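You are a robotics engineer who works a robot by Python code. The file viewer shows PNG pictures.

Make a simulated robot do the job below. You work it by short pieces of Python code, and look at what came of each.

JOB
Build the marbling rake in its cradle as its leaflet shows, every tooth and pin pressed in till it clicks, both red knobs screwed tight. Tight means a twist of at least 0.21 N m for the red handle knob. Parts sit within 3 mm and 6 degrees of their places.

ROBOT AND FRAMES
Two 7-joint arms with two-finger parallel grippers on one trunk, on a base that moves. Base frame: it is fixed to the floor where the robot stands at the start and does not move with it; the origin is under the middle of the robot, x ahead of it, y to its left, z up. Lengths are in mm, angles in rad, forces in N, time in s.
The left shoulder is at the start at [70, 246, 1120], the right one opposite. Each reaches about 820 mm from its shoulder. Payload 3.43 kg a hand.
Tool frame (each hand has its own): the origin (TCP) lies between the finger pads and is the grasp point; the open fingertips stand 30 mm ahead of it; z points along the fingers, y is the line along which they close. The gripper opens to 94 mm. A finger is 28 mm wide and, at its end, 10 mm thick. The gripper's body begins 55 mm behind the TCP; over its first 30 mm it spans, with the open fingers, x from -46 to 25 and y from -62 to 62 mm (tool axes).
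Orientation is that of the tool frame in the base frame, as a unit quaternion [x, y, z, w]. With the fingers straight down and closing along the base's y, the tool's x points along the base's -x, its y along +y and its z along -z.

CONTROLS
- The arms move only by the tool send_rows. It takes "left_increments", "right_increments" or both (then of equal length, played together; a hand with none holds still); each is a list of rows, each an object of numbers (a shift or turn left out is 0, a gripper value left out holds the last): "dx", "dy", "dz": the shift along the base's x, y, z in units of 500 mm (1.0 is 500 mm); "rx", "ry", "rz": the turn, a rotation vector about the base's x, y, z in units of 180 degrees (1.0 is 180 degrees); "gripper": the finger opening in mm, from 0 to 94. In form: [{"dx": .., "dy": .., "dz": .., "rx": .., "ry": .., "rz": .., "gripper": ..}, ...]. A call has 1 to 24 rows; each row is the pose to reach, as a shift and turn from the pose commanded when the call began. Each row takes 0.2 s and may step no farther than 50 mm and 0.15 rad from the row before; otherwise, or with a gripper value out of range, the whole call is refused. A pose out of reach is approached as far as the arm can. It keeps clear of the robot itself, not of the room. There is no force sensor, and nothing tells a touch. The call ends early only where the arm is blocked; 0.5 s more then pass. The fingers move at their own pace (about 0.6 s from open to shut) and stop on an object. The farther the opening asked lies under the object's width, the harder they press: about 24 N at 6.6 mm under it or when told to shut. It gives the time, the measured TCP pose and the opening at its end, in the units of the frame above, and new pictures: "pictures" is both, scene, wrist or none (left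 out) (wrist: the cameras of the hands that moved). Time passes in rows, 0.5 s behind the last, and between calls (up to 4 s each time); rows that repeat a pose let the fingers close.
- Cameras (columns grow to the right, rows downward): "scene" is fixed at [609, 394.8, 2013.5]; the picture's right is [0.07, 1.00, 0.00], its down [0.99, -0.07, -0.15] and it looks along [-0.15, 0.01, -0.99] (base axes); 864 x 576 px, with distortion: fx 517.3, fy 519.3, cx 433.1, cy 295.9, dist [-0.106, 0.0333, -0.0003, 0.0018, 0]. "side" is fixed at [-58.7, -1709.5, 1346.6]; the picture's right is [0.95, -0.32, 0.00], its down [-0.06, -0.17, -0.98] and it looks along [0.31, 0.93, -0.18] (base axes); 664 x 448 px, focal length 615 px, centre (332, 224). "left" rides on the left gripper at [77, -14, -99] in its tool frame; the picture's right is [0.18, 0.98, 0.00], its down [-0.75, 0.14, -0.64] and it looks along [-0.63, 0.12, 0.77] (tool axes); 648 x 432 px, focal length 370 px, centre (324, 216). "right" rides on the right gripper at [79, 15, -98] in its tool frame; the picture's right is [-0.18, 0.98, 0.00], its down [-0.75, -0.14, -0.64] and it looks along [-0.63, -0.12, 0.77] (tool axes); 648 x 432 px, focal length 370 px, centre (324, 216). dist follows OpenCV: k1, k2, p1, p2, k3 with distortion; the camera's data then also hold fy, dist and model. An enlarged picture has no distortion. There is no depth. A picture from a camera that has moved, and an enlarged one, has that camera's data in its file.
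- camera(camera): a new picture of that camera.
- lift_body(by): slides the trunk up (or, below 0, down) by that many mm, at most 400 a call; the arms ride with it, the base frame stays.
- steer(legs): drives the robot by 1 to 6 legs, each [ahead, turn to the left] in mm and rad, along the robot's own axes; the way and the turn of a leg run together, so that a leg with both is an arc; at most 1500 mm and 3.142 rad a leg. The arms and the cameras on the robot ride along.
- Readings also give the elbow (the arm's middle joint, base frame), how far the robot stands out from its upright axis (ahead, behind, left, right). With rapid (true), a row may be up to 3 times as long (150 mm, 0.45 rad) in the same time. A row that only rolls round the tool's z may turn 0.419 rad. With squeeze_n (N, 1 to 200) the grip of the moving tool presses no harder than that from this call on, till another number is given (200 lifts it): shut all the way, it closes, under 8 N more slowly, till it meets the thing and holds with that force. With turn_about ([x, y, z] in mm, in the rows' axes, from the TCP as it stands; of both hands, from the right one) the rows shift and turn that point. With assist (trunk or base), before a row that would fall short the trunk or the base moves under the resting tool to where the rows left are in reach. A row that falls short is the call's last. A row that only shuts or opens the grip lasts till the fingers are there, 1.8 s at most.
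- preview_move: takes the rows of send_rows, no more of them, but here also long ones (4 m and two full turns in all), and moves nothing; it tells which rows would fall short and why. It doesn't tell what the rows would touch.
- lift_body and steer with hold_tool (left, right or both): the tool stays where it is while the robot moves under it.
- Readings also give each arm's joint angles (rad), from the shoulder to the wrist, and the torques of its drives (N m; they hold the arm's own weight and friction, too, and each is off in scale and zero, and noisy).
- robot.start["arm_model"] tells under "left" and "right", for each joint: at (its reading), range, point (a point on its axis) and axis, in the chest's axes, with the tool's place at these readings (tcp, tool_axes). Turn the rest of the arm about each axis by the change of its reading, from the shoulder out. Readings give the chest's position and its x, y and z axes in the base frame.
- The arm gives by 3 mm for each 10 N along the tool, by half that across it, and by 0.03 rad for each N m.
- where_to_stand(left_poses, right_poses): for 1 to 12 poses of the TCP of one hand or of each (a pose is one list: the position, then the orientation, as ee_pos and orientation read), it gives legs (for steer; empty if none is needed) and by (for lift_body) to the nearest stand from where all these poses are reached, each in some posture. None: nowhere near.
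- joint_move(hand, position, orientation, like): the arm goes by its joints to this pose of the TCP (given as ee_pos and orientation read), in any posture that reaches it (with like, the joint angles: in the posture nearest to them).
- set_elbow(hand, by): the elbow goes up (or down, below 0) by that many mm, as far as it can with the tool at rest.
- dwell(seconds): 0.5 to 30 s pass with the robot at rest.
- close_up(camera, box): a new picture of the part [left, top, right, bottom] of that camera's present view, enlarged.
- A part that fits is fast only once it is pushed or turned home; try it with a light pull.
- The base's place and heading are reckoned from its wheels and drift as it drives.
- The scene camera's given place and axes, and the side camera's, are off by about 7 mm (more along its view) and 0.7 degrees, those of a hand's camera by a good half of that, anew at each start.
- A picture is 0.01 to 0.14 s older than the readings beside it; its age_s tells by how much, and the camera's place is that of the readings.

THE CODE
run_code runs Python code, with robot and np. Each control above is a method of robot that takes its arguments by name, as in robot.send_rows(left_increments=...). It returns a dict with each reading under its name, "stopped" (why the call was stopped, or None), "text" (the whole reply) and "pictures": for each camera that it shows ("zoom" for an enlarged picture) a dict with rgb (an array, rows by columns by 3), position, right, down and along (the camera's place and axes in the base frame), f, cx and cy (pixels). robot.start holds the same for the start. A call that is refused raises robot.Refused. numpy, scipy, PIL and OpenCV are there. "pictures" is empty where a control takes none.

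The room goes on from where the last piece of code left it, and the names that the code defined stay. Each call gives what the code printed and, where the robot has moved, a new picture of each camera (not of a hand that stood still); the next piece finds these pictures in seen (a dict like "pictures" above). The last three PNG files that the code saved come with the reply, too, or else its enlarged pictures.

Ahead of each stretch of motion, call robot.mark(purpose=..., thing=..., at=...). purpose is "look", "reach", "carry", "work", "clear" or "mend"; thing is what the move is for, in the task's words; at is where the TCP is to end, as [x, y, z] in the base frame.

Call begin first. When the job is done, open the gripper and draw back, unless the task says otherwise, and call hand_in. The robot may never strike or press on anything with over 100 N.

Request:
begin()

```text
The code runs in /workdir/runs/start0.
t: 0.0
left_ee_pos: [343.5, 468.9, 1116.2]
left_orientation: [0.001, 1.0, 0.0, 0.0]
left_gripper_width: 94.0
left_joint angles: [2.911, -0.216, -0.881, 1.958, 0.75, -1.445, -0.565]
left_joint torques: [10.06, -6.11, -2.39, -4.94, 0.02, -0.06, 0.06]
left_elbow: [154.4, 208.3, 1397.1]
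right_ee_pos: [352.4, 64.2, 1206.7]
right_orientation: [0.0, 1.0, 0.0, 0.001]
right_gripper_width: 94.0
right_joint angles: [2.573, 0.105, 1.319, 1.475, 1.929, 1.953, -2.525]
right_joint torques: [13.24, 4.44, 4.77, -5.91, 0.1, -0.06, 0.18]
right_elbow: [230.7, -246.8, 1358.8]
trunk travel left (down, up): [-700.0, 140.0]
robot x, y, heading: [-1.5, 1.1, -0.003]
stands out: [412.0, 272.0, 532.0, 313.0]
chest position: [0.3, 0.5, 1119.9]
chest axes: [[1.0, 0.0, -0.0001], [0.0, 1.0, -0.0001], [0.0001, 0.0001, 1.0]]
at 0 s; pictures: scene, right, left, side
```

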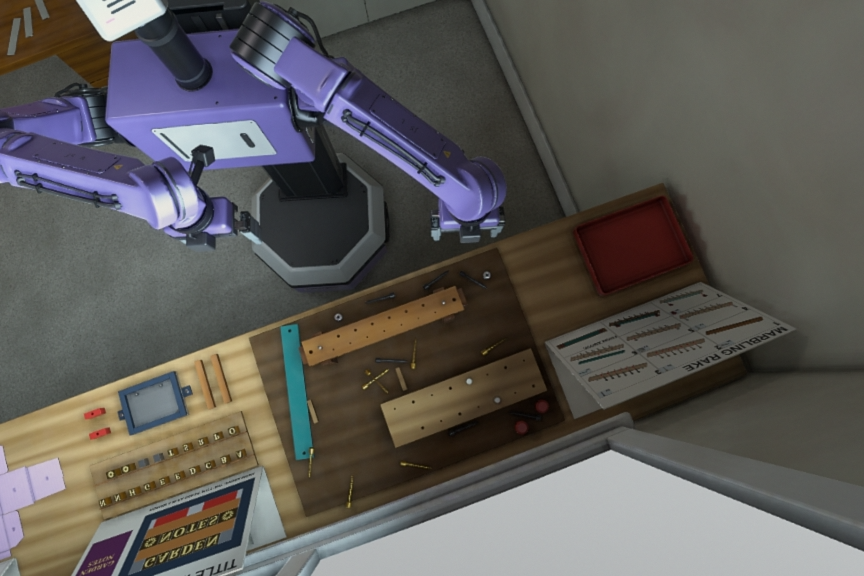

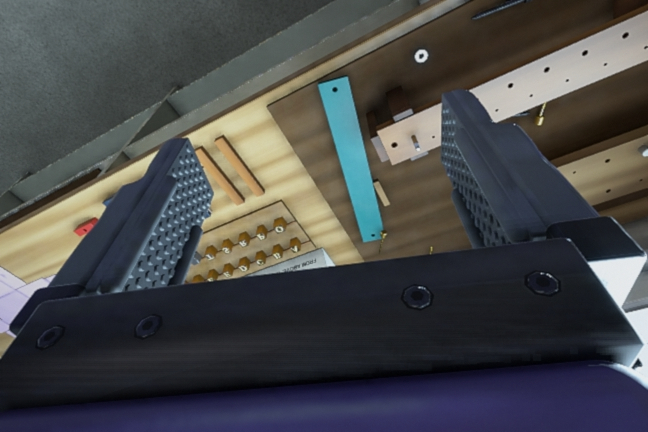

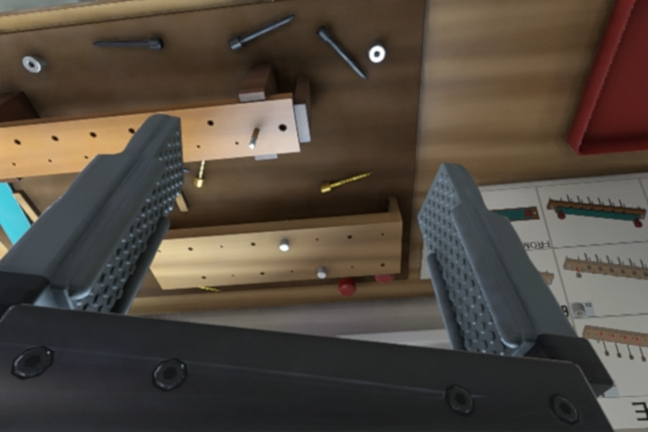

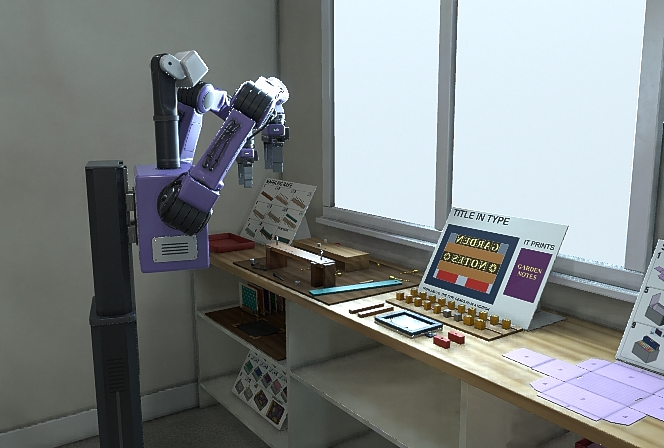

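```python
import cv2, json
from PIL import Image
print(robot.start.keys())
r=robot.close_up(camera="scene", box=[535,265,805,425])
print(r['text'])
z=r['pictures']['zoom']
print({k:(v if k!='rgb' else v.shape) for k,v in z.items()})
Image.fromarray(z['rgb']).rotate(180).save('leaf.png')
r=robot.close_up(camera="scene", box=[260,245,570,520])
Image.fromarray(r['pictures']['zoom']['rgb']).save('mat.png')
print(robot.start['arm_model'])
```

```text
dict_keys(['stopped', 'text', 't', 'left_ee_pos', 'left_orientation', 'left_gripper_width', 'left_joint angles', 'left_joint torques', 'left_elbow', 'right_ee_pos', 'right_orientation', 'right_gripper_width', 'right_joint angles', 'right_joint torques', 'right_elbow', 'trunk travel left (down, up)', 'robot x, y, heading', 'stands out', 'chest position', 'chest axes', 'pictures', 'arm_model'])
2.99 times; it has an f, cx and cy of its own
{'position': array([ 609. ,  394.8, 2013.5]), 'right': array([0.0746, 0.9972, 0.    ]), 'down': array([ 0.9858, -0.0737, -0.1506]), 'along': array([-0.1501,  0.0112, -0.9886]), 'f': 1545.0, 'cx': -305.5, 'cy': 133.3, 'age_s': 0.118, 'rgb': (576, 864, 3)}
{'left': {'at': [2.91156, -0.21677, -0.88191, 1.95896, 0.75084, -1.44426, -0.56496], 'range': [[-1.15192, 2.96706], [-0.40143, 2.56563], [-2.56563, 2.56563], [0.03491, 2.51327], [-2.86234, 2.86234], [-2.86234, 2.86234], [-3.00197, 3.00197]], 'point': [[69.9, 176.9, 0.1], [69.9, 246.1, 0.1], [89.2, 227.4, 82.7], [153.8, 206.2, 275.9], [223.4, 292.2, 265.4], [342.5, 469.4, 187.1], [342.5, 469.4, 132.1]], 'axis': [[0.0, -1.0, -0.0001], [-0.9737, 0.0, 0.228], [-0.2226, 0.2151, -0.9509], [-0.7204, 0.6208, 0.3091], [-0.5237, -0.7792, 0.3443], [0.4627, -0.7319, 0.5003], [-0.0006, -0.0002, 1.0]], 'slides': [False, False, False, False, False, False, False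], 'tcp': [342.6, 469.4, -2.9], 'tool_axes': [[-1.0, 0.0008, -0.0006], [0.0008, 1.0, 0.0002], [0.0006, 0.0002, -1.0]]}, 'right': {'at': [2.57262, 0.10437, 1.31999, 1.4755, 1.92894, 1.95267, -2.52584], 'range': [[-1.15192, 2.96706], [-0.40143, 2.56563], [-2.56563, 2.56563], [0.03491, 2.51327], [-2.86234, 2.86234], [-2.86234, 2.86234], [-3.00197, 3.00197]], 'point': [[69.9, -177.2, 0.1], [69.9, -246.4, 0.0], [116.4, -255.5, 72.8], [232.8, -248.0, 241.2], [281.4, -152.2, 269.5], [352.7, 63.6, 276.6], [352.7, 63.7, 221.6]], 'axis': [[0.0, -1.0, -0.0001], [0.8425, 0.0001, -0.5387], [0.5357, -0.1043, 0.8379], [-0.8022, 0.2468, 0.5436], [0.3132, 0.9492, 0.0314], [-0.499, 0.7082, -0.4994], [0.0012, 0.0019, -1.0]], 'slides': [False, False, False, False, False, False, False], 'tcp': [352.9, 64.0, 86.6], 'tool_axes': [[-1.0, 0.0008, -0.0012], [0.0008, 1.0, 0.0019], [0.0012, 0.0019, -1.0]]}}
at 0 s; pictures: leaf.png, mat.png
```

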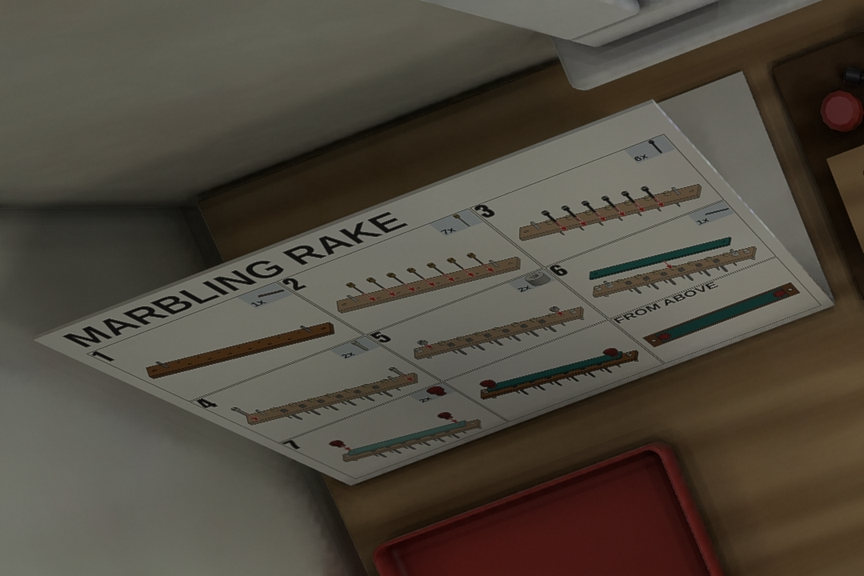

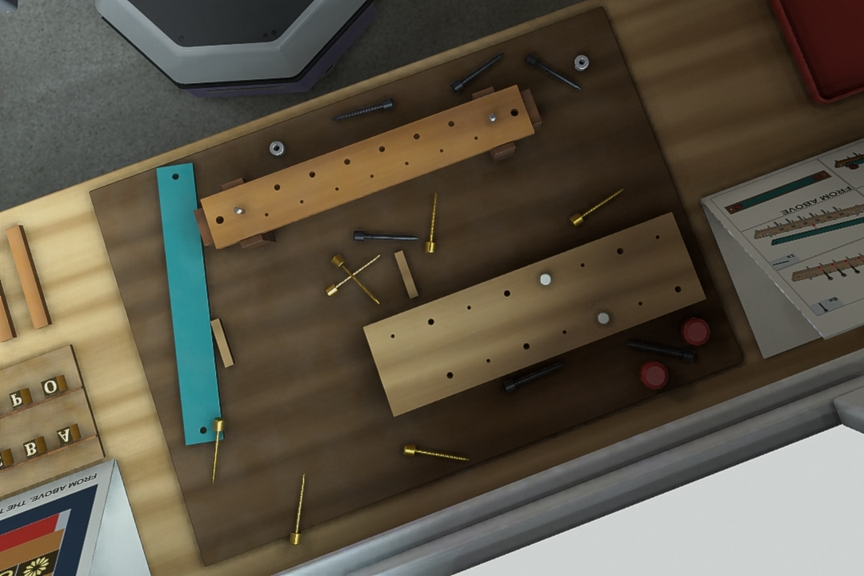

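```python
def zoom(cam, box):
    r=robot.close_up(camera=cam, box=[int(b) for b in box])
    return r['pictures']['zoom']
def proj(p,P):
    d=np.asarray(P,float)-p['position']
    return np.stack([p['cx']+p['f']*(d@p['right'])/(d@p['along']), p['cy']+p['f']*(d@p['down'])/(d@p['along'])],-1)
def ray(p,uv):
    u,v=uv
    if 'dist' in p and p['dist'] is not None:
        K=np.array([[p['f'],0,p['cx']],[0,p.get('fy',p['f']),p['cy']],[0,0,1]])
        x,y=cv2.undistortPoints(np.array([[[u,v]]],float),K,np.array(p['dist'],float))[0,0]
    else:
        x=(u-p['cx'])/p['f']; y=(v-p['cy'])/p['f']
    d=x*p['right']+y*p['down']+p['along']
    return d/np.linalg.norm(d)
def onz(p,uv,z):
    d=ray(p,uv); return p['position']+d*(z-p['position'][2])/d[2]
z0=zoom('scene',[535,265,805,425])
# corners in unrotated coordinates
cr=np.array([[35,340],[655,100],[833,303],[352,485]],float)
cu=np.array([863,575])-cr
dirs=[ray(z0,c) for c in cu]
W,H=1800,1250
dst=np.array([[0,0],[W,0],[W,H],[0,H]],np.float32)
acc=np.zeros((H,W,3));wt=np.zeros((H,W,1))
for box in ([540,275,684,371],[660,275,804,371],[540,325,684,421],[620,310,764,406]):
  for k in range(3):
    zz=zoom('scene',box)
    src=np.array([proj(zz,zz['position']+d*1000) for d in dirs],np.float32)
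    M=cv2.getPerspectiveTransform(src,dst)
    im=cv2.warpPerspective(zz['rgb'],M,(W,H),flags=cv2.INTER_CUBIC).astype(float)
    m=cv2.warpPerspective(np.ones(zz['rgb'].shape[:2],np.float32),M,(W,H))>0.999
    acc+=im*m[...,None];wt+=m[...,None]
im=acc/np.maximum(wt,1)
im=np.clip(im*2.2,0,255).astype(np.uint8)
Image.fromarray(im).save('leaf.png')
print(robot.start['pictures']['scene'].keys())
```

```text
dict_keys(['position', 'right', 'down', 'along', 'f', 'cx', 'cy', 'fy', 'dist', 'model', 'age_s', 'rgb'])
at 0 s; pictures: leaf.png
```

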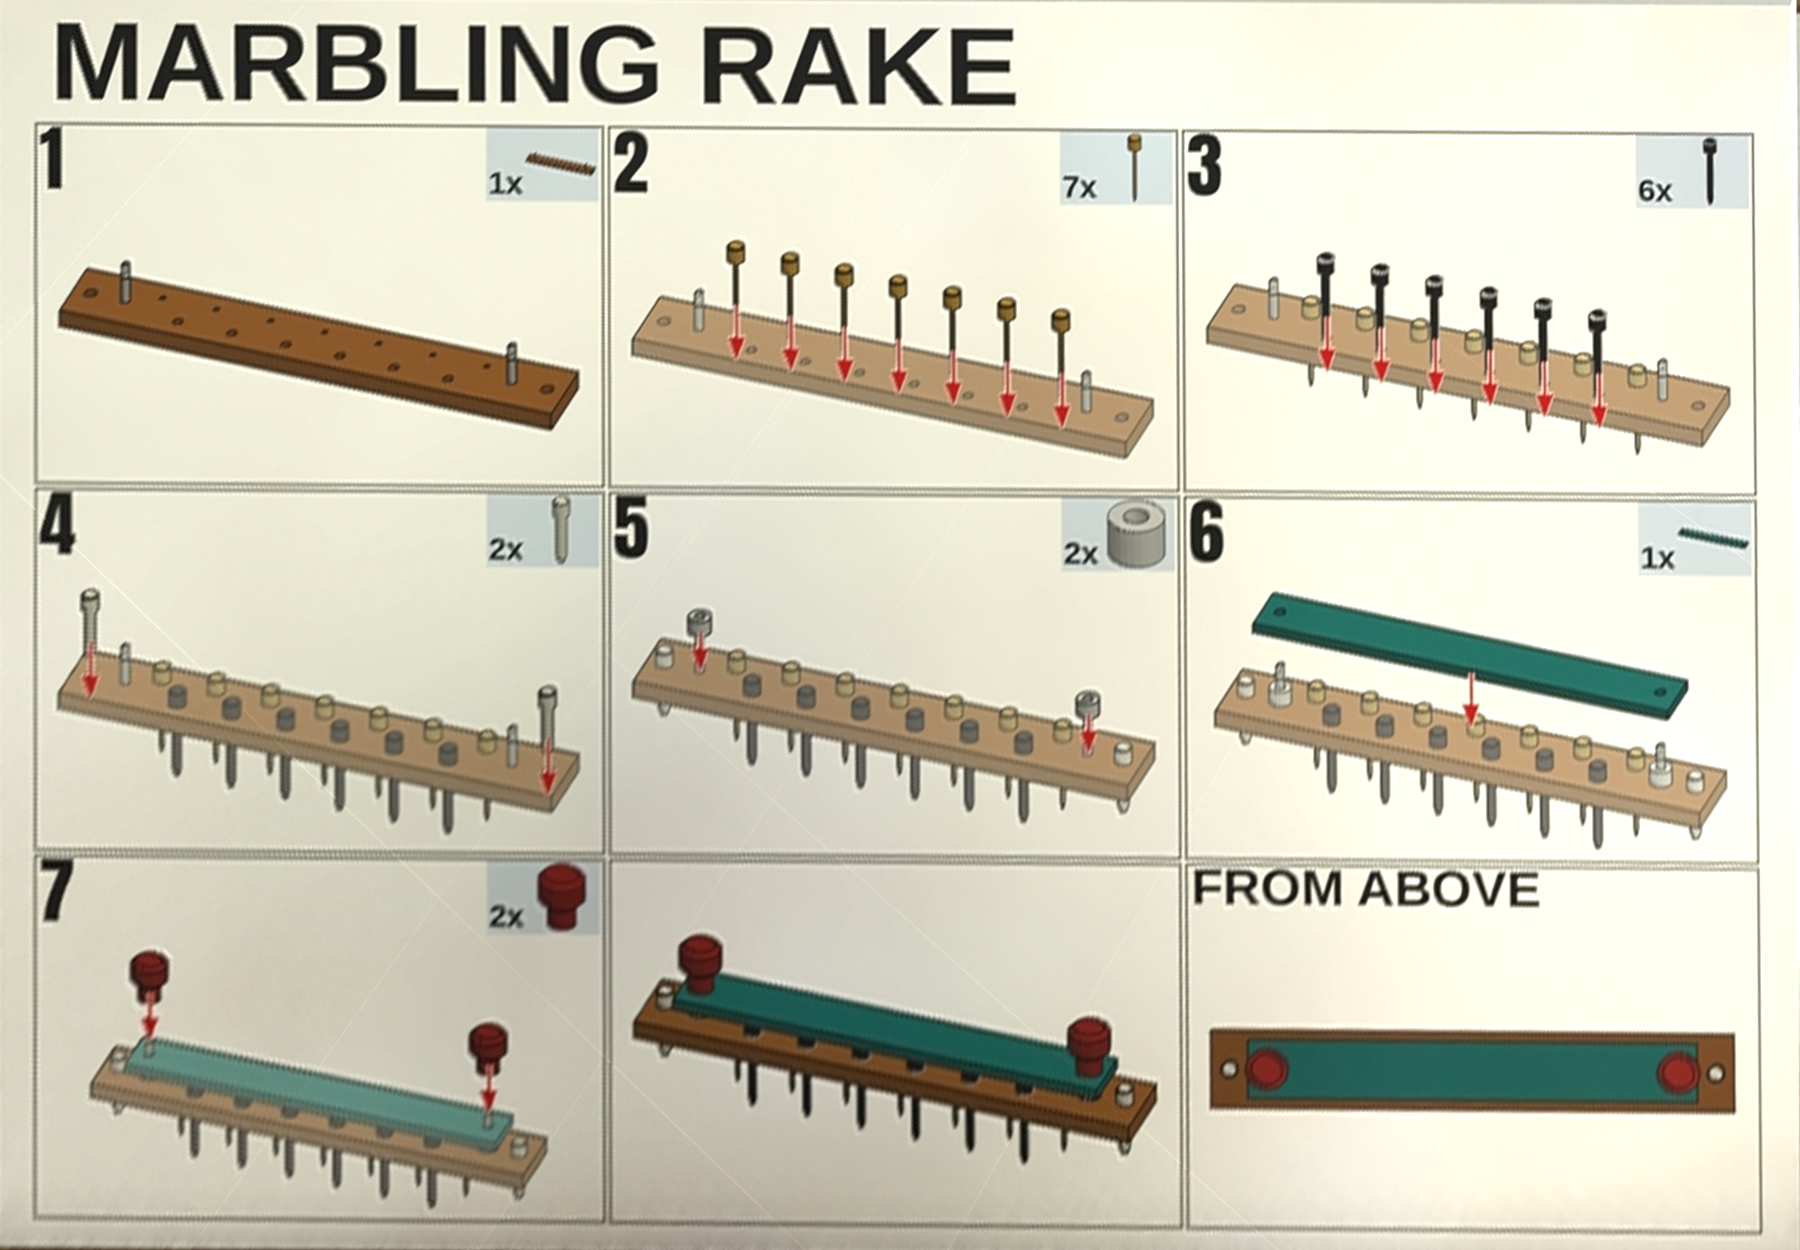

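```python
def zavg(cam,box,n=4):
    zs=[zoom(cam,box) for k in range(n)]
    z=dict(zs[0]); z['rgb']=np.mean([q['rgb'] for q in zs],0)
    return z
def gam(im,g=0.65):
    return (255*(np.clip(im,0,255)/255.)**g).astype(np.uint8)
def save(im,name,g=0.65):
    Image.fromarray(gam(im,g)).save(name)
ZA=zavg('scene',[265,290,409,386]);save(ZA['rgb'],'a.png')
ZB=zavg('scene',[370,250,514,346]);save(ZB['rgb'],'b.png')
ZC=zavg('scene',[430,345,574,441]);save(ZC['rgb'],'c.png')
```

```text
at 0 s; pictures: a.png, b.png, c.png
```

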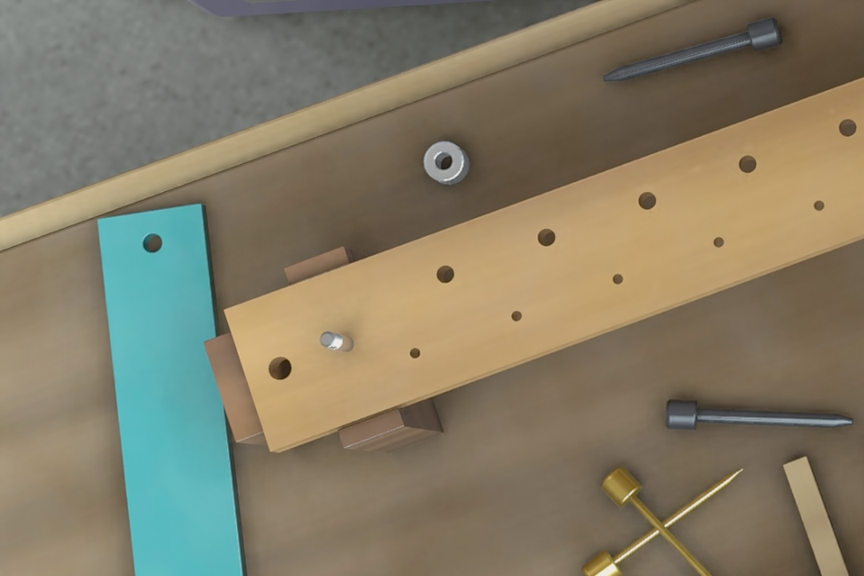

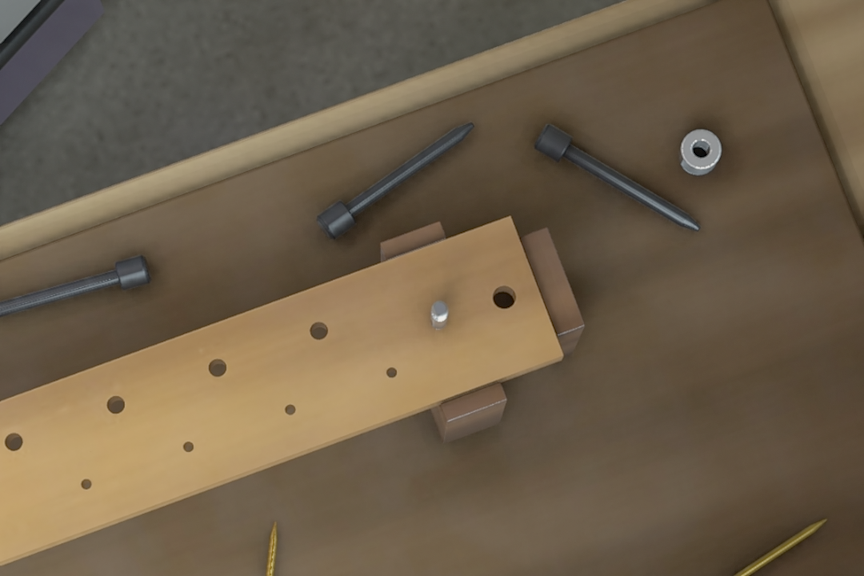

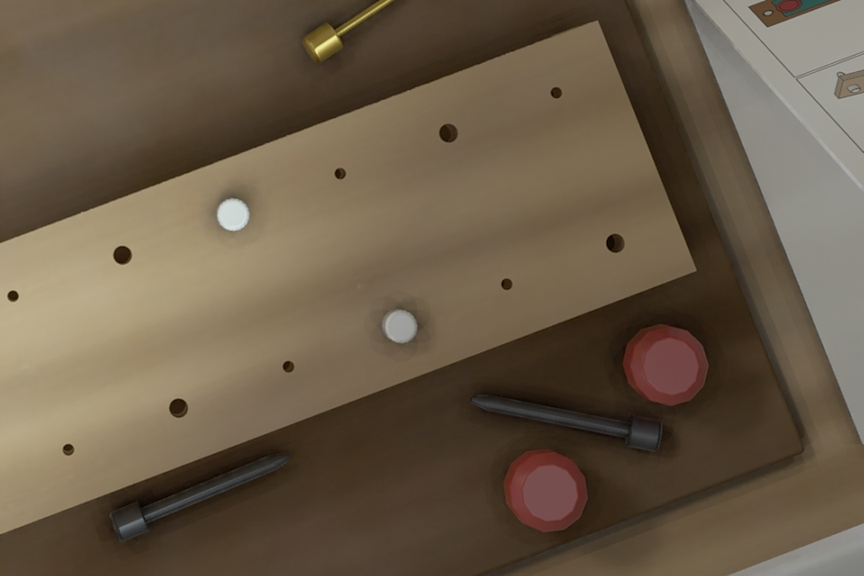

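```python
ZD=zavg('scene',[285,420,429,516]);save(ZD['rgb'],'a.png')
ZE=zavg('scene',[290,345,434,441]);save(ZE['rgb'],'b.png')
ZS=zavg('side',[235,220,405,320]);save(ZS['rgb'],'c.png')
```

```text
at 0 s; pictures: a.png, b.png, c.png
```

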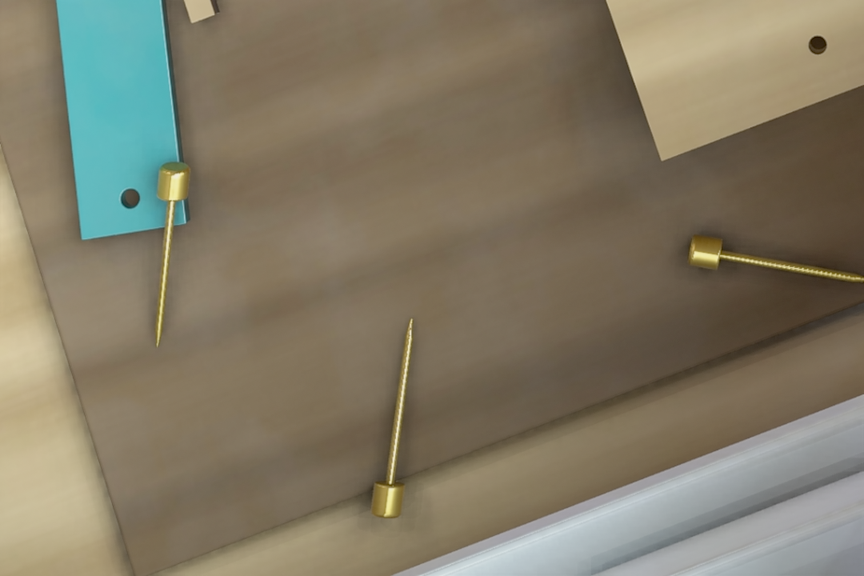

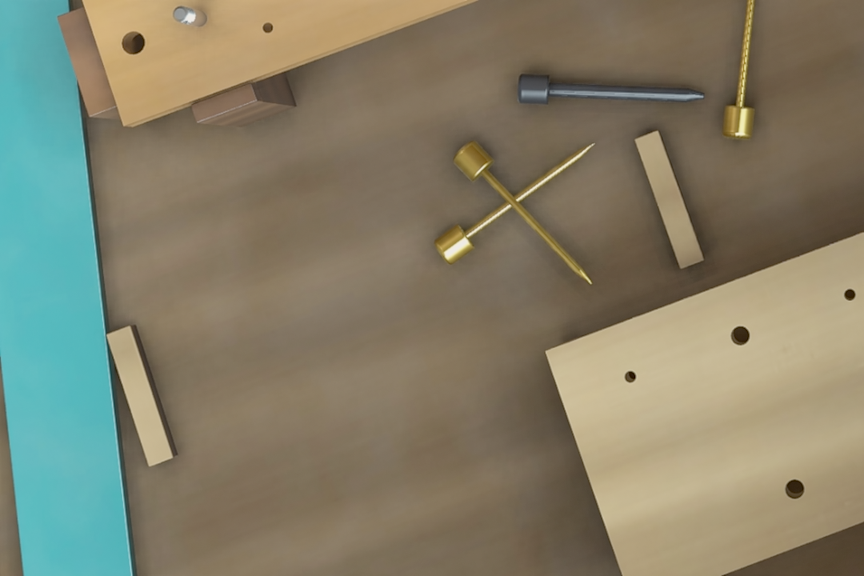

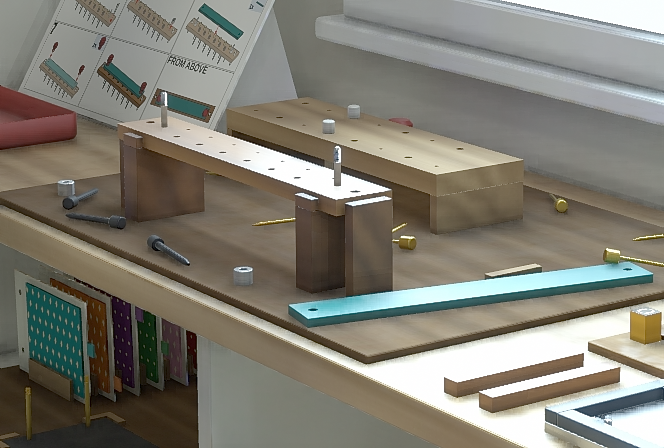

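```python
ZL1=zavg('left',[0,0,432,288]);save(ZL1['rgb'],'a.png',0.8)
ZR1=zavg('right',[288,0,648,240]);save(ZR1['rgb'],'b.png',0.8)
ZS2=zavg('side',[215,130,325,205]);save(ZS2['rgb'],'c.png')
for k in ['left','right','side','scene']:
    print(k,{a:b for a,b in robot.start['pictures'][k].items() if a!='rgb'})
```

```text
left {'position': array([ 265.3,  454.5, 1216.6]), 'right': array([-0.1829,  0.9832, -0.0011]), 'down': array([0.7534, 0.1409, 0.6423]), 'along': array([ 0.6316,  0.1167, -0.7665]), 'f': 370.1, 'cx': 324.0, 'cy': 216.0, 'age_s': 0.112}
right {'position': array([ 273.7,   79.4, 1303.9]), 'right': array([1.853e-01, 9.827e-01, 9.000e-04]), 'down': array([ 0.752 , -0.1424,  0.6435]), 'along': array([ 0.6325, -0.1185, -0.7654]), 'f': 370.1, 'cx': 324.0, 'cy': 216.0, 'age_s': 0.1}
side {'position': array([  -58.7, -1709.5,  1346.6]), 'right': array([ 0.9489, -0.3156,  0.    ]), 'down': array([-0.0565, -0.1699, -0.9838]), 'along': array([ 0.3105,  0.9336, -0.179 ]), 'f': 615.4, 'cx': 332.0, 'cy': 224.0, 'age_s': 0.091}
scene {'position': array([ 609. ,  394.8, 2013.5]), 'right': array([0.0746, 0.9972, 0.    ]), 'down': array([ 0.9858, -0.0737, -0.1506]), 'along': array([-0.1501,  0.0112, -0.9886]), 'f': 517.3, 'cx': 433.1, 'cy': 295.9, 'fy': 519.3, 'dist': array([-0.106 ,  0.0333, -0.0003,  0.0018,  0.    ]), 'model': 'radial', 'age_s': 0.118}
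at 0 s; pictures: a.png, b.png, c.png
```

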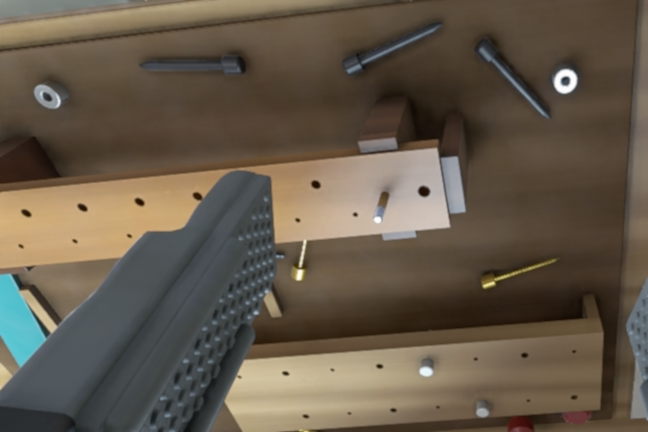

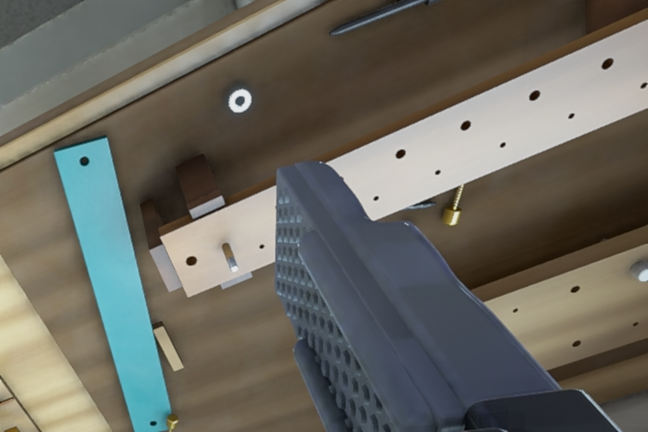

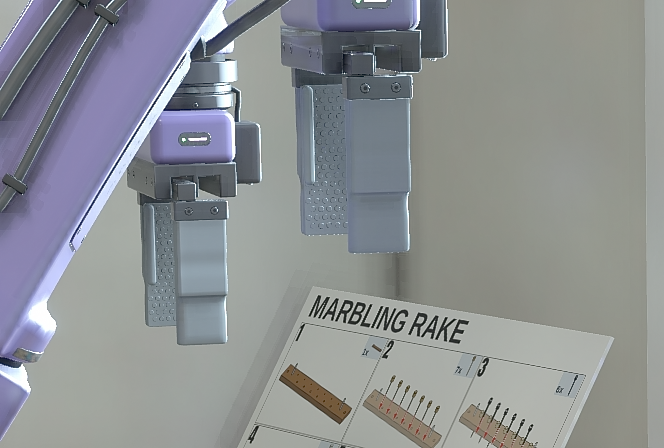

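```python
from scipy.spatial.transform import Rotation as Rot
from scipy.optimize import least_squares
def tri(obs):
    A=np.zeros((3,3));b=np.zeros(3)
    for p,uv in obs:
        d=ray(p,uv);M=np.eye(3)-np.outer(d,d);A+=M;b+=M@p['position']
    X=np.linalg.solve(A,b)
    res=[np.linalg.norm(np.cross(X-p['position'],ray(p,uv))) for p,uv in obs]
    return X,np.round(res,1)
np.set_printoptions(precision=2,suppress=True,linewidth=160)
print('P0',tri([(ZA,(280,368)),(ZR1,(191,261)),(ZS,(356,192))]))
print('P1',tri([(ZB,(504,297)),(ZL1,(423,191)),(ZS,(151,122))]))
print('k2',tri([(ZA,(647,200)),(ZL1,(139,202)),(ZR1,(400,154))]))
print('k5',tri([(ZB,(319,330)),(ZL1,(315,184)),(ZR1,(607,63))]))
print('sp0 top',tri([(ZA,(444,161)),(ZL1,(47,96)),(ZR1,(240,100)),(ZS,(244,269))]))
print('sp1 top',tri([(ZB,(701,149)),(ZL1,(565,80)),(ZS,(66,182))]))
print('teal hole',tri([(ZA,(152,243)),(ZR1,(84,161)),(ZS,(313,309))]))
print('pin a top',tri([(ZC,(233,214)),(ZL1,(426,369)),(ZS,(328,121))]))
print('pin b top',tri([(ZC,(400,326)),(ZL1,(483,411)),(ZS,(353,106))]))
print('mat corner',tri([(ZS,(367,356)),(robot.start['pictures']['scene'],(249,337)),(robot.start['pictures']['right'],(267,105))]))
print('stud0',tri([(ZA,(329,339)),(ZR1,(235,269)),(ZS,(337,147))]))
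print('stud1',tri([(ZB,(439,308)),(ZL1,(378,219)),(ZS,(164,92))]))
```

```text
P0 (array([534.58, 127.46, 868.86]), array([5.3, 4.3, 3.3]))
P1 (array([441.25, 449.53, 871.2 ]), array([7.3, 5.8, 6.9]))
k2 (array([481.17, 263.67, 874.73]), array([8.2, 7.3, 7.5]))
k5 (array([448.18, 379.33, 871.2 ]), array([7.8, 7.2, 7.8]))
sp0 top (array([450.82, 175.18, 801.98]), array([9.1, 8.3, 6.2, 2.3]))
sp1 top (array([375.92, 537.76, 796.2 ]), array([7.6, 5.2, 6.9]))
teal hole (array([475.92,  59.74, 793.4 ]), array([5.7, 5. , 2.9]))
pin a top (array([622.55, 470.34, 856.65]), array([7.2, 5. , 8. ]))
pin b top (array([668.02, 530.13, 857.1 ]), array([7. , 4.2, 8.8]))
mat corner (array([484.84, -42.83, 784.4 ]), array([2.9, 4.1, 5.8]))
stud0 (array([526.99, 153.4 , 901.74]), array([5.7, 4.2, 3.8]))
stud1 (array([448.24, 424.39, 904.67]), array([7.1, 5.5, 6.8]))
at 0 s; pictures: none, as the robot has not moved
```

```python
S0=robot.start
def pose_of(r,h):
    return np.array(r[h+'_ee_pos'],float),Rot.from_quat(r[h+'_orientation']).as_matrix()
for h in ['left','right']:
    p,R=pose_of(S0,h);c=S0['pictures'][h]
    print(h,R.T@(c['position']-p),R.T@c['right'],R.T@c['down'],R.T@c['along'])
    print(repr(S0[h+'_ee_pos']),repr(S0[h+'_orientation']))
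a=zavg('left',[108,100,216,172]);b=zavg('left',[390,150,498,222])
c=zavg('left',[0,300,198,432]);d=zavg('left',[420,300,618,432])
LF=[a,b,c,d]
save(np.vstack([np.hstack([a['rgb'],b['rgb']]),np.hstack([c['rgb'],d['rgb']])]),'a.png',0.6)
a=zavg('right',[130,125,238,197]);b=zavg('right',[415,80,523,152])
c=zavg('right',[10,250,208,382]);d=zavg('right',[390,220,588,352])
RF=[a,b,c,d]
save(np.vstack([np.hstack([a['rgb'],b['rgb']]),np.hstack([c['rgb'],d['rgb']])]),'b.png',0.6)
a=zavg('scene',[395,170,539,266]);b=zavg('scene',[150,160,294,256])
SG=[a,b]
save(np.hstack([a['rgb'],b['rgb']]),'c.png')
```

```text
left [  78.17  -14.56 -100.4 ] [0.18 0.98 0.  ] [-0.75  0.14 -0.64] [-0.63  0.12  0.77]
[343.5, 468.9, 1116.2] [0.001, 1.0, 0.0, 0.0]
right [ 78.51  15.2  -97.36] [-0.19  0.98 -0.  ] [-0.75 -0.14 -0.64] [-0.63 -0.12  0.77]
[352.4, 64.2, 1206.7] [0.0, 1.0, 0.0, 0.001]
at 0 s; pictures: a.png, b.png, c.png
```

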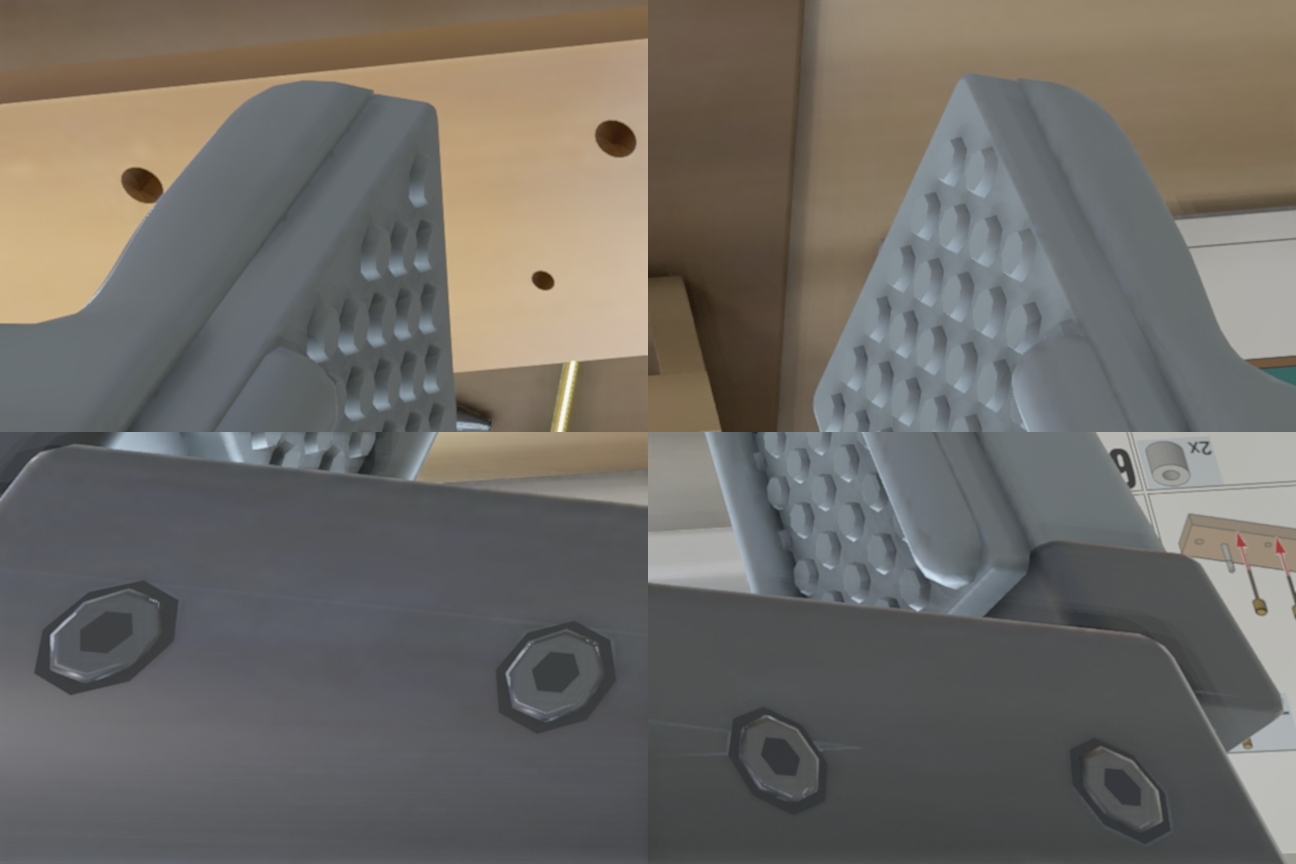

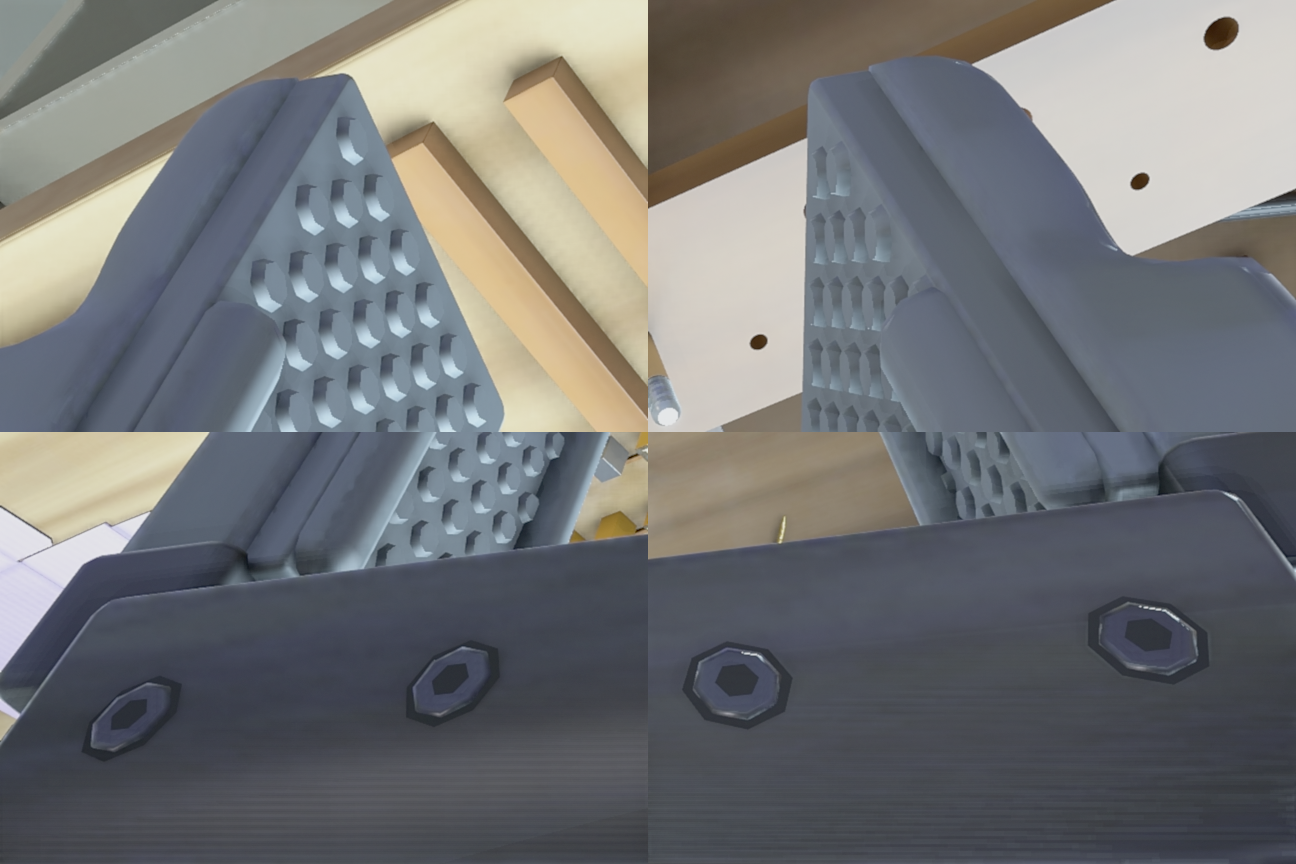

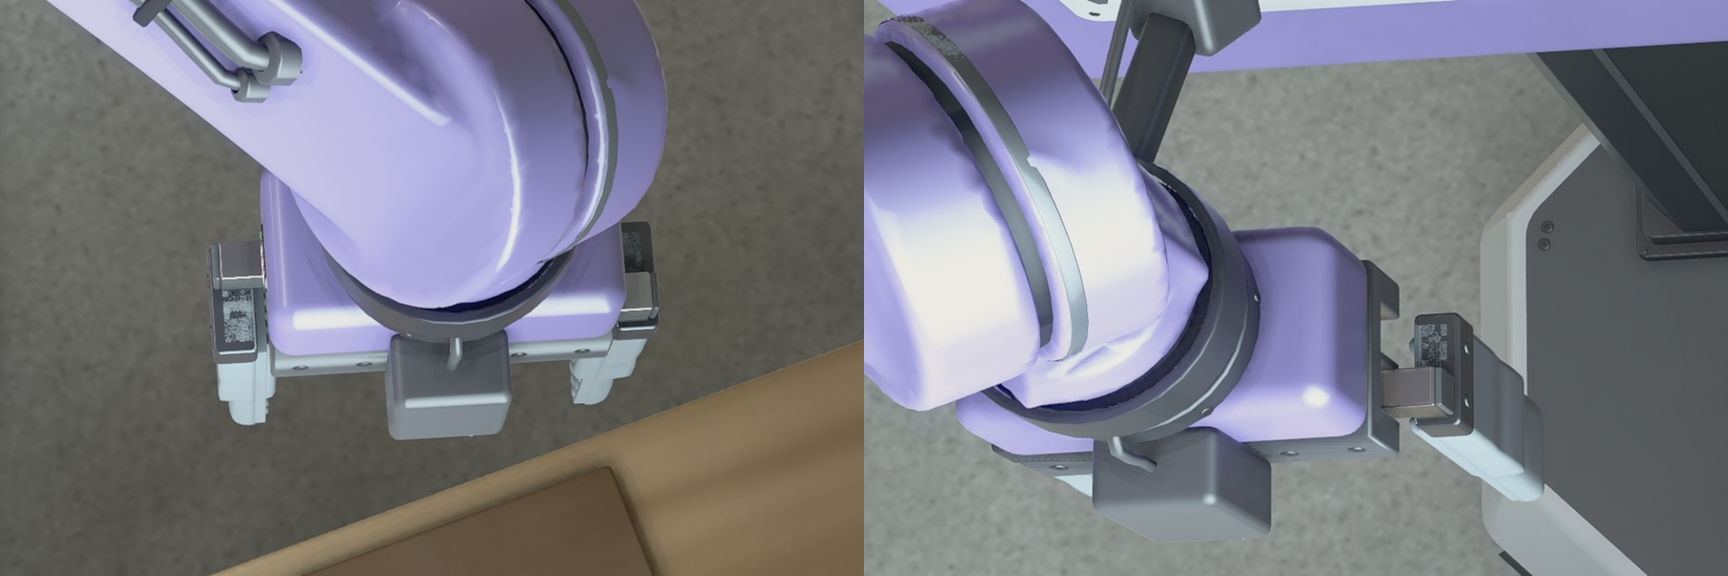

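```python
def nxy(p,uv):
    d=ray(p,uv); return np.array([d@p['right'],d@p['down']])/(d@p['along'])
def pix(base,xy):
    x,y=xy
    if 'dist' in base:
        k1,k2,p1,p2,k3=base['dist'];r2=x*x+y*y;s=1+k1*r2+k2*r2*r2
        x,y=x*s+2*p1*x*y+p2*(r2+2*x*x), y*s+p1*(r2+2*y*y)+2*p2*x*y
    return np.array([base['cx']+base['f']*x,base['cy']+base.get('fy',base['f'])*y])
BASE={k:{a:b for a,b in S0['pictures'][k].items() if a!='rgb'} for k in S0['pictures']}
SZ={'scene':(864,576),'side':(664,448),'left':(648,432),'right':(648,432)}
def zoom_xy(cam,xy,mag=6,n=2):
    W,H=SZ[cam];c=pix(BASE[cam],xy);w=W/mag;h=H/mag
    l=int(round(np.clip(c[0]-w/2,0,W-w)));t=int(round(np.clip(c[1]-h/2,0,H-h)))
    return zavg(cam,[l,t,l+int(round(w)),t+int(round(h))],n)
def xy2z(z,xy): return np.array([z['cx']+z['f']*xy[0],z['cy']+z['f']*xy[1]])
def z2xy(z,uv): return np.array([(uv[0]-z['cx'])/z['f'],(uv[1]-z['cy'])/z['f']])
from scipy import ndimage as ndi
def darkblob(z,uv,rad):
    g=z['rgb'].mean(2);u,v=int(round(uv[0])),int(round(uv[1]));rad=int(rad)
    l=max(0,u-rad);t=max(0,v-rad)
    s=g[t:v+rad+1,l:u+rad+1]
    bg=np.median(s);mn=ndi.gaussian_filter(s,1).min()
    if mn>0.8*bg: return None
    m=s<(bg-0.33*(bg-mn))
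    lab,n=ndi.label(m)
    best=None
    for i in range(1,n+1):
        mm=ndi.binary_fill_holes(lab==i);a=mm.sum()
        if a<6 or mm[0].any() or mm[-1].any() or mm[:,0].any() or mm[:,-1].any(): continue
        cy,cx=ndi.center_of_mass(mm);d=np.hypot(cx+l-uv[0],cy+t-uv[1])
        if best is None or d<best[0]: best=(d,np.array([cx+l,cy+t]),a)
    return None if best is None else (best[1],2*np.sqrt(best[2]/np.pi))
OBS=[] # cam, frame, point, xy, sigma
man={'scene':[(ZA,dict(P0=(280,368),b0=(415,353),b1=(516,316),b2=(617,279),b3=(718,242),k0=(445,274),k1=(546,237),k2=(647,200),T0=(152,243))),
              (ZB,dict(k3=(116,404),k4=(217,368),k5=(319,330),b4=(188,447),b5=(290,409),b6=(391,372),P1=(504,297))),
              (ZC,dict(ra7=(556,92),ra6=(448,133),ra5=(340,173),ra3=(122,255),rb6=(615,243),rb5=(506,284),rb3=(288,366),rb2=(178,408),rb1=(68,449))),
              (ZE,dict(ra0=(630,377),ra1=(740,336),ra2=(849,294),rb0=(794,489))),(ZD,dict(T1=(130,198)))],
     'left':[(ZL1,dict(k0=(26,212),k1=(82,207),k2=(139,202),k5=(315,184),P1=(423,191),b6=(355,214),b5=(298,220),b0=(20,246),b1=(74,241),b2=(129,236),ra7=(574,351),ra6=(524,355),ra5=(475,359),ra3=(380,366),ra2=(332,370),ra1=(286,373),rb6=(574,397),rb5=(528,401),rb3=(438,407),rb2=(393,410),rb1=(349,413),rb0=(306,416)))],
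     'right':[(ZR1,dict(P0=(191,261),b0=(262,246),k2=(400,154),k3=(465,125),k4=(534,95),k5=(607,63),b2=(376,198),b3=(437,172),b4=(502,145),b5=(571,116),T0=(84,161),T1=(153,423),ra0=(515,310),ra1=(575,289),rb0=(576,343)))]}
for cam in man:
    for z,dd in man[cam]:
        for nme,uv in dd.items():
            xy=nxy(z,uv);zz=zoom_xy(cam,xy)
            b=darkblob(zz,xy2z(zz,xy),24 if cam=='scene' else 32)
            if b is None: print('miss',cam,nme);continue
            xy2=z2xy(zz,b[0]);print(cam,nme,(b[0]-xy2z(zz,xy)).round(1),round(b[1],1),end=' | ')
            OBS.append((cam,0,nme,xy2,0.7/zz['f']))
print()
a=zavg('side',[255,240,366,315],6);SD=a
Image.fromarray(gam(a['rgb'],1.0)).resize((1328,896),Image.BICUBIC).save('a.png')
print(a['f'],a['cx'],a['cy'],ZA['f'],ZA['cx'],ZA['cy'],LF[0]['f'],LF[0]['cx'],LF[0]['cy'])
```

```text
scene P0 [-0.1 -0.1] 23.0 | scene b0 [-0.4 -0.4] 10.7 | scene b1 [ 0.1 -0.8] 10.8 | scene b2 [ 0.4 -0.5] 10.5 | scene b3 [-0.1 -0.4] 11.1 | scene k0 [-0.3 -0.1] 18.1 | scene k1 [ 0.2 -0.3] 18.0 | scene k2 [-0.2  0. ] 18.1 | scene T0 [ 0.  -0.1] 19.3 | scene k3 [-0.6  0.2] 18.1 | scene k4 [ 0.3 -1.2] 18.2 | scene k5 [-0.3  0. ] 18.2 | scene b4 [-0.1 -0.8] 10.7 | scene b5 [-0.3  0. ] 10.8 | scene b6 [ 0.6 -0.3] 10.9 | scene P1 [-0.4 -0. ] 22.9 | scene ra7 [-0.1  0.2] 11.6 | scene ra6 [ 0.2 -0.5] 19.1 | scene ra5 [ 0.1 -0.4] 11.9 | scene ra3 [ 0.2 -1. ] 19.1 | scene rb6 [ 0.3 -0.5] 18.9 | scene rb5 [ 0.7 -0.8] 11.8 | scene rb3 [ 0.1 -0.1] 12.2 | scene rb2 [ 0.1 -0.6] 19.2 | scene rb1 [-0.1 -0.4] 11.8 | scene ra0 [-0.  -0.6] 11.6 | scene ra1 [-0.4 -0.7] 19.1 | scene ra2 [0.5 0.3] 12.0 | scene rb0 [ 0.1 -0.3] 19.5 | scene T1 [-0.1  0.2] 19.9 | left k0 [0.6 4.3] 37.2 | left k1 [1.8 2.2] 37.6 | left k2 [ 2.1 -0.3] 38.1 | left k5 [3.1 2.3] 39.3 |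 left P1 [3.5 1.5] 50.1 | left b6 [1.1 2.3] 21.6 | left b5 [-1.5  0.1] 21.6 | left b0 [3.8 0.6] 20.3 | left b1 [3.1 0.3] 20.5 | left b2 [ 1.5 -0.3] 20.7 | left ra7 [-0.1  2.2] 16.6 | left ra6 [2.1 1.2] 27.0 | left ra5 [2.7 0. ] 16.3 | left ra3 [-2.   1.2] 26.2 | left ra2 [ 1.1 -0.4] 15.8 | left ra1 [-1.8  1.7] 25.8 | left rb6 [0.2 1.4] 24.1 | left rb5 [ 0.6 -1.5] 14.6 | left rb3 [-0.9  0. ] 14.2 | left rb2 [1.3 0.6] 23.3 | left rb1 [1.4 1. ] 14.1 | left rb0 [-0.9  1.2] 23.0 | right P0 [ 0.9 -0.4] 37.3 | right b0 [-1.2  1.6] 17.0 | right k2 [ 1.2 -0.4] 33.6 | right k3 [1.8 1.7] 35.1 | right k4 [1.4 1.6] 36.7 | right k5 [0.8 2.3] 38.3 | right b2 [-0.1  0.9] 18.4 | right b3 [2.1 0.9] 19.1 | right b4 [ 2.1 -0.5] 19.9 | right b5 [ 0.7 -0.2] 20.9 | right T0 [0.9 0.8] 34.0 | right T1 [0.4 1.1] 21.8 | right ra0 [0.8 1.5] 16.2 | right ra1 [0.1 1. ] 27.6 | right rb0 [1.5 2.1] 25.1 | 
3676.2 460.4 -95.6 3045.0 1006.0 36.9 2220.7 1296.0 696.0
at 0 s; pictures: a.png
```

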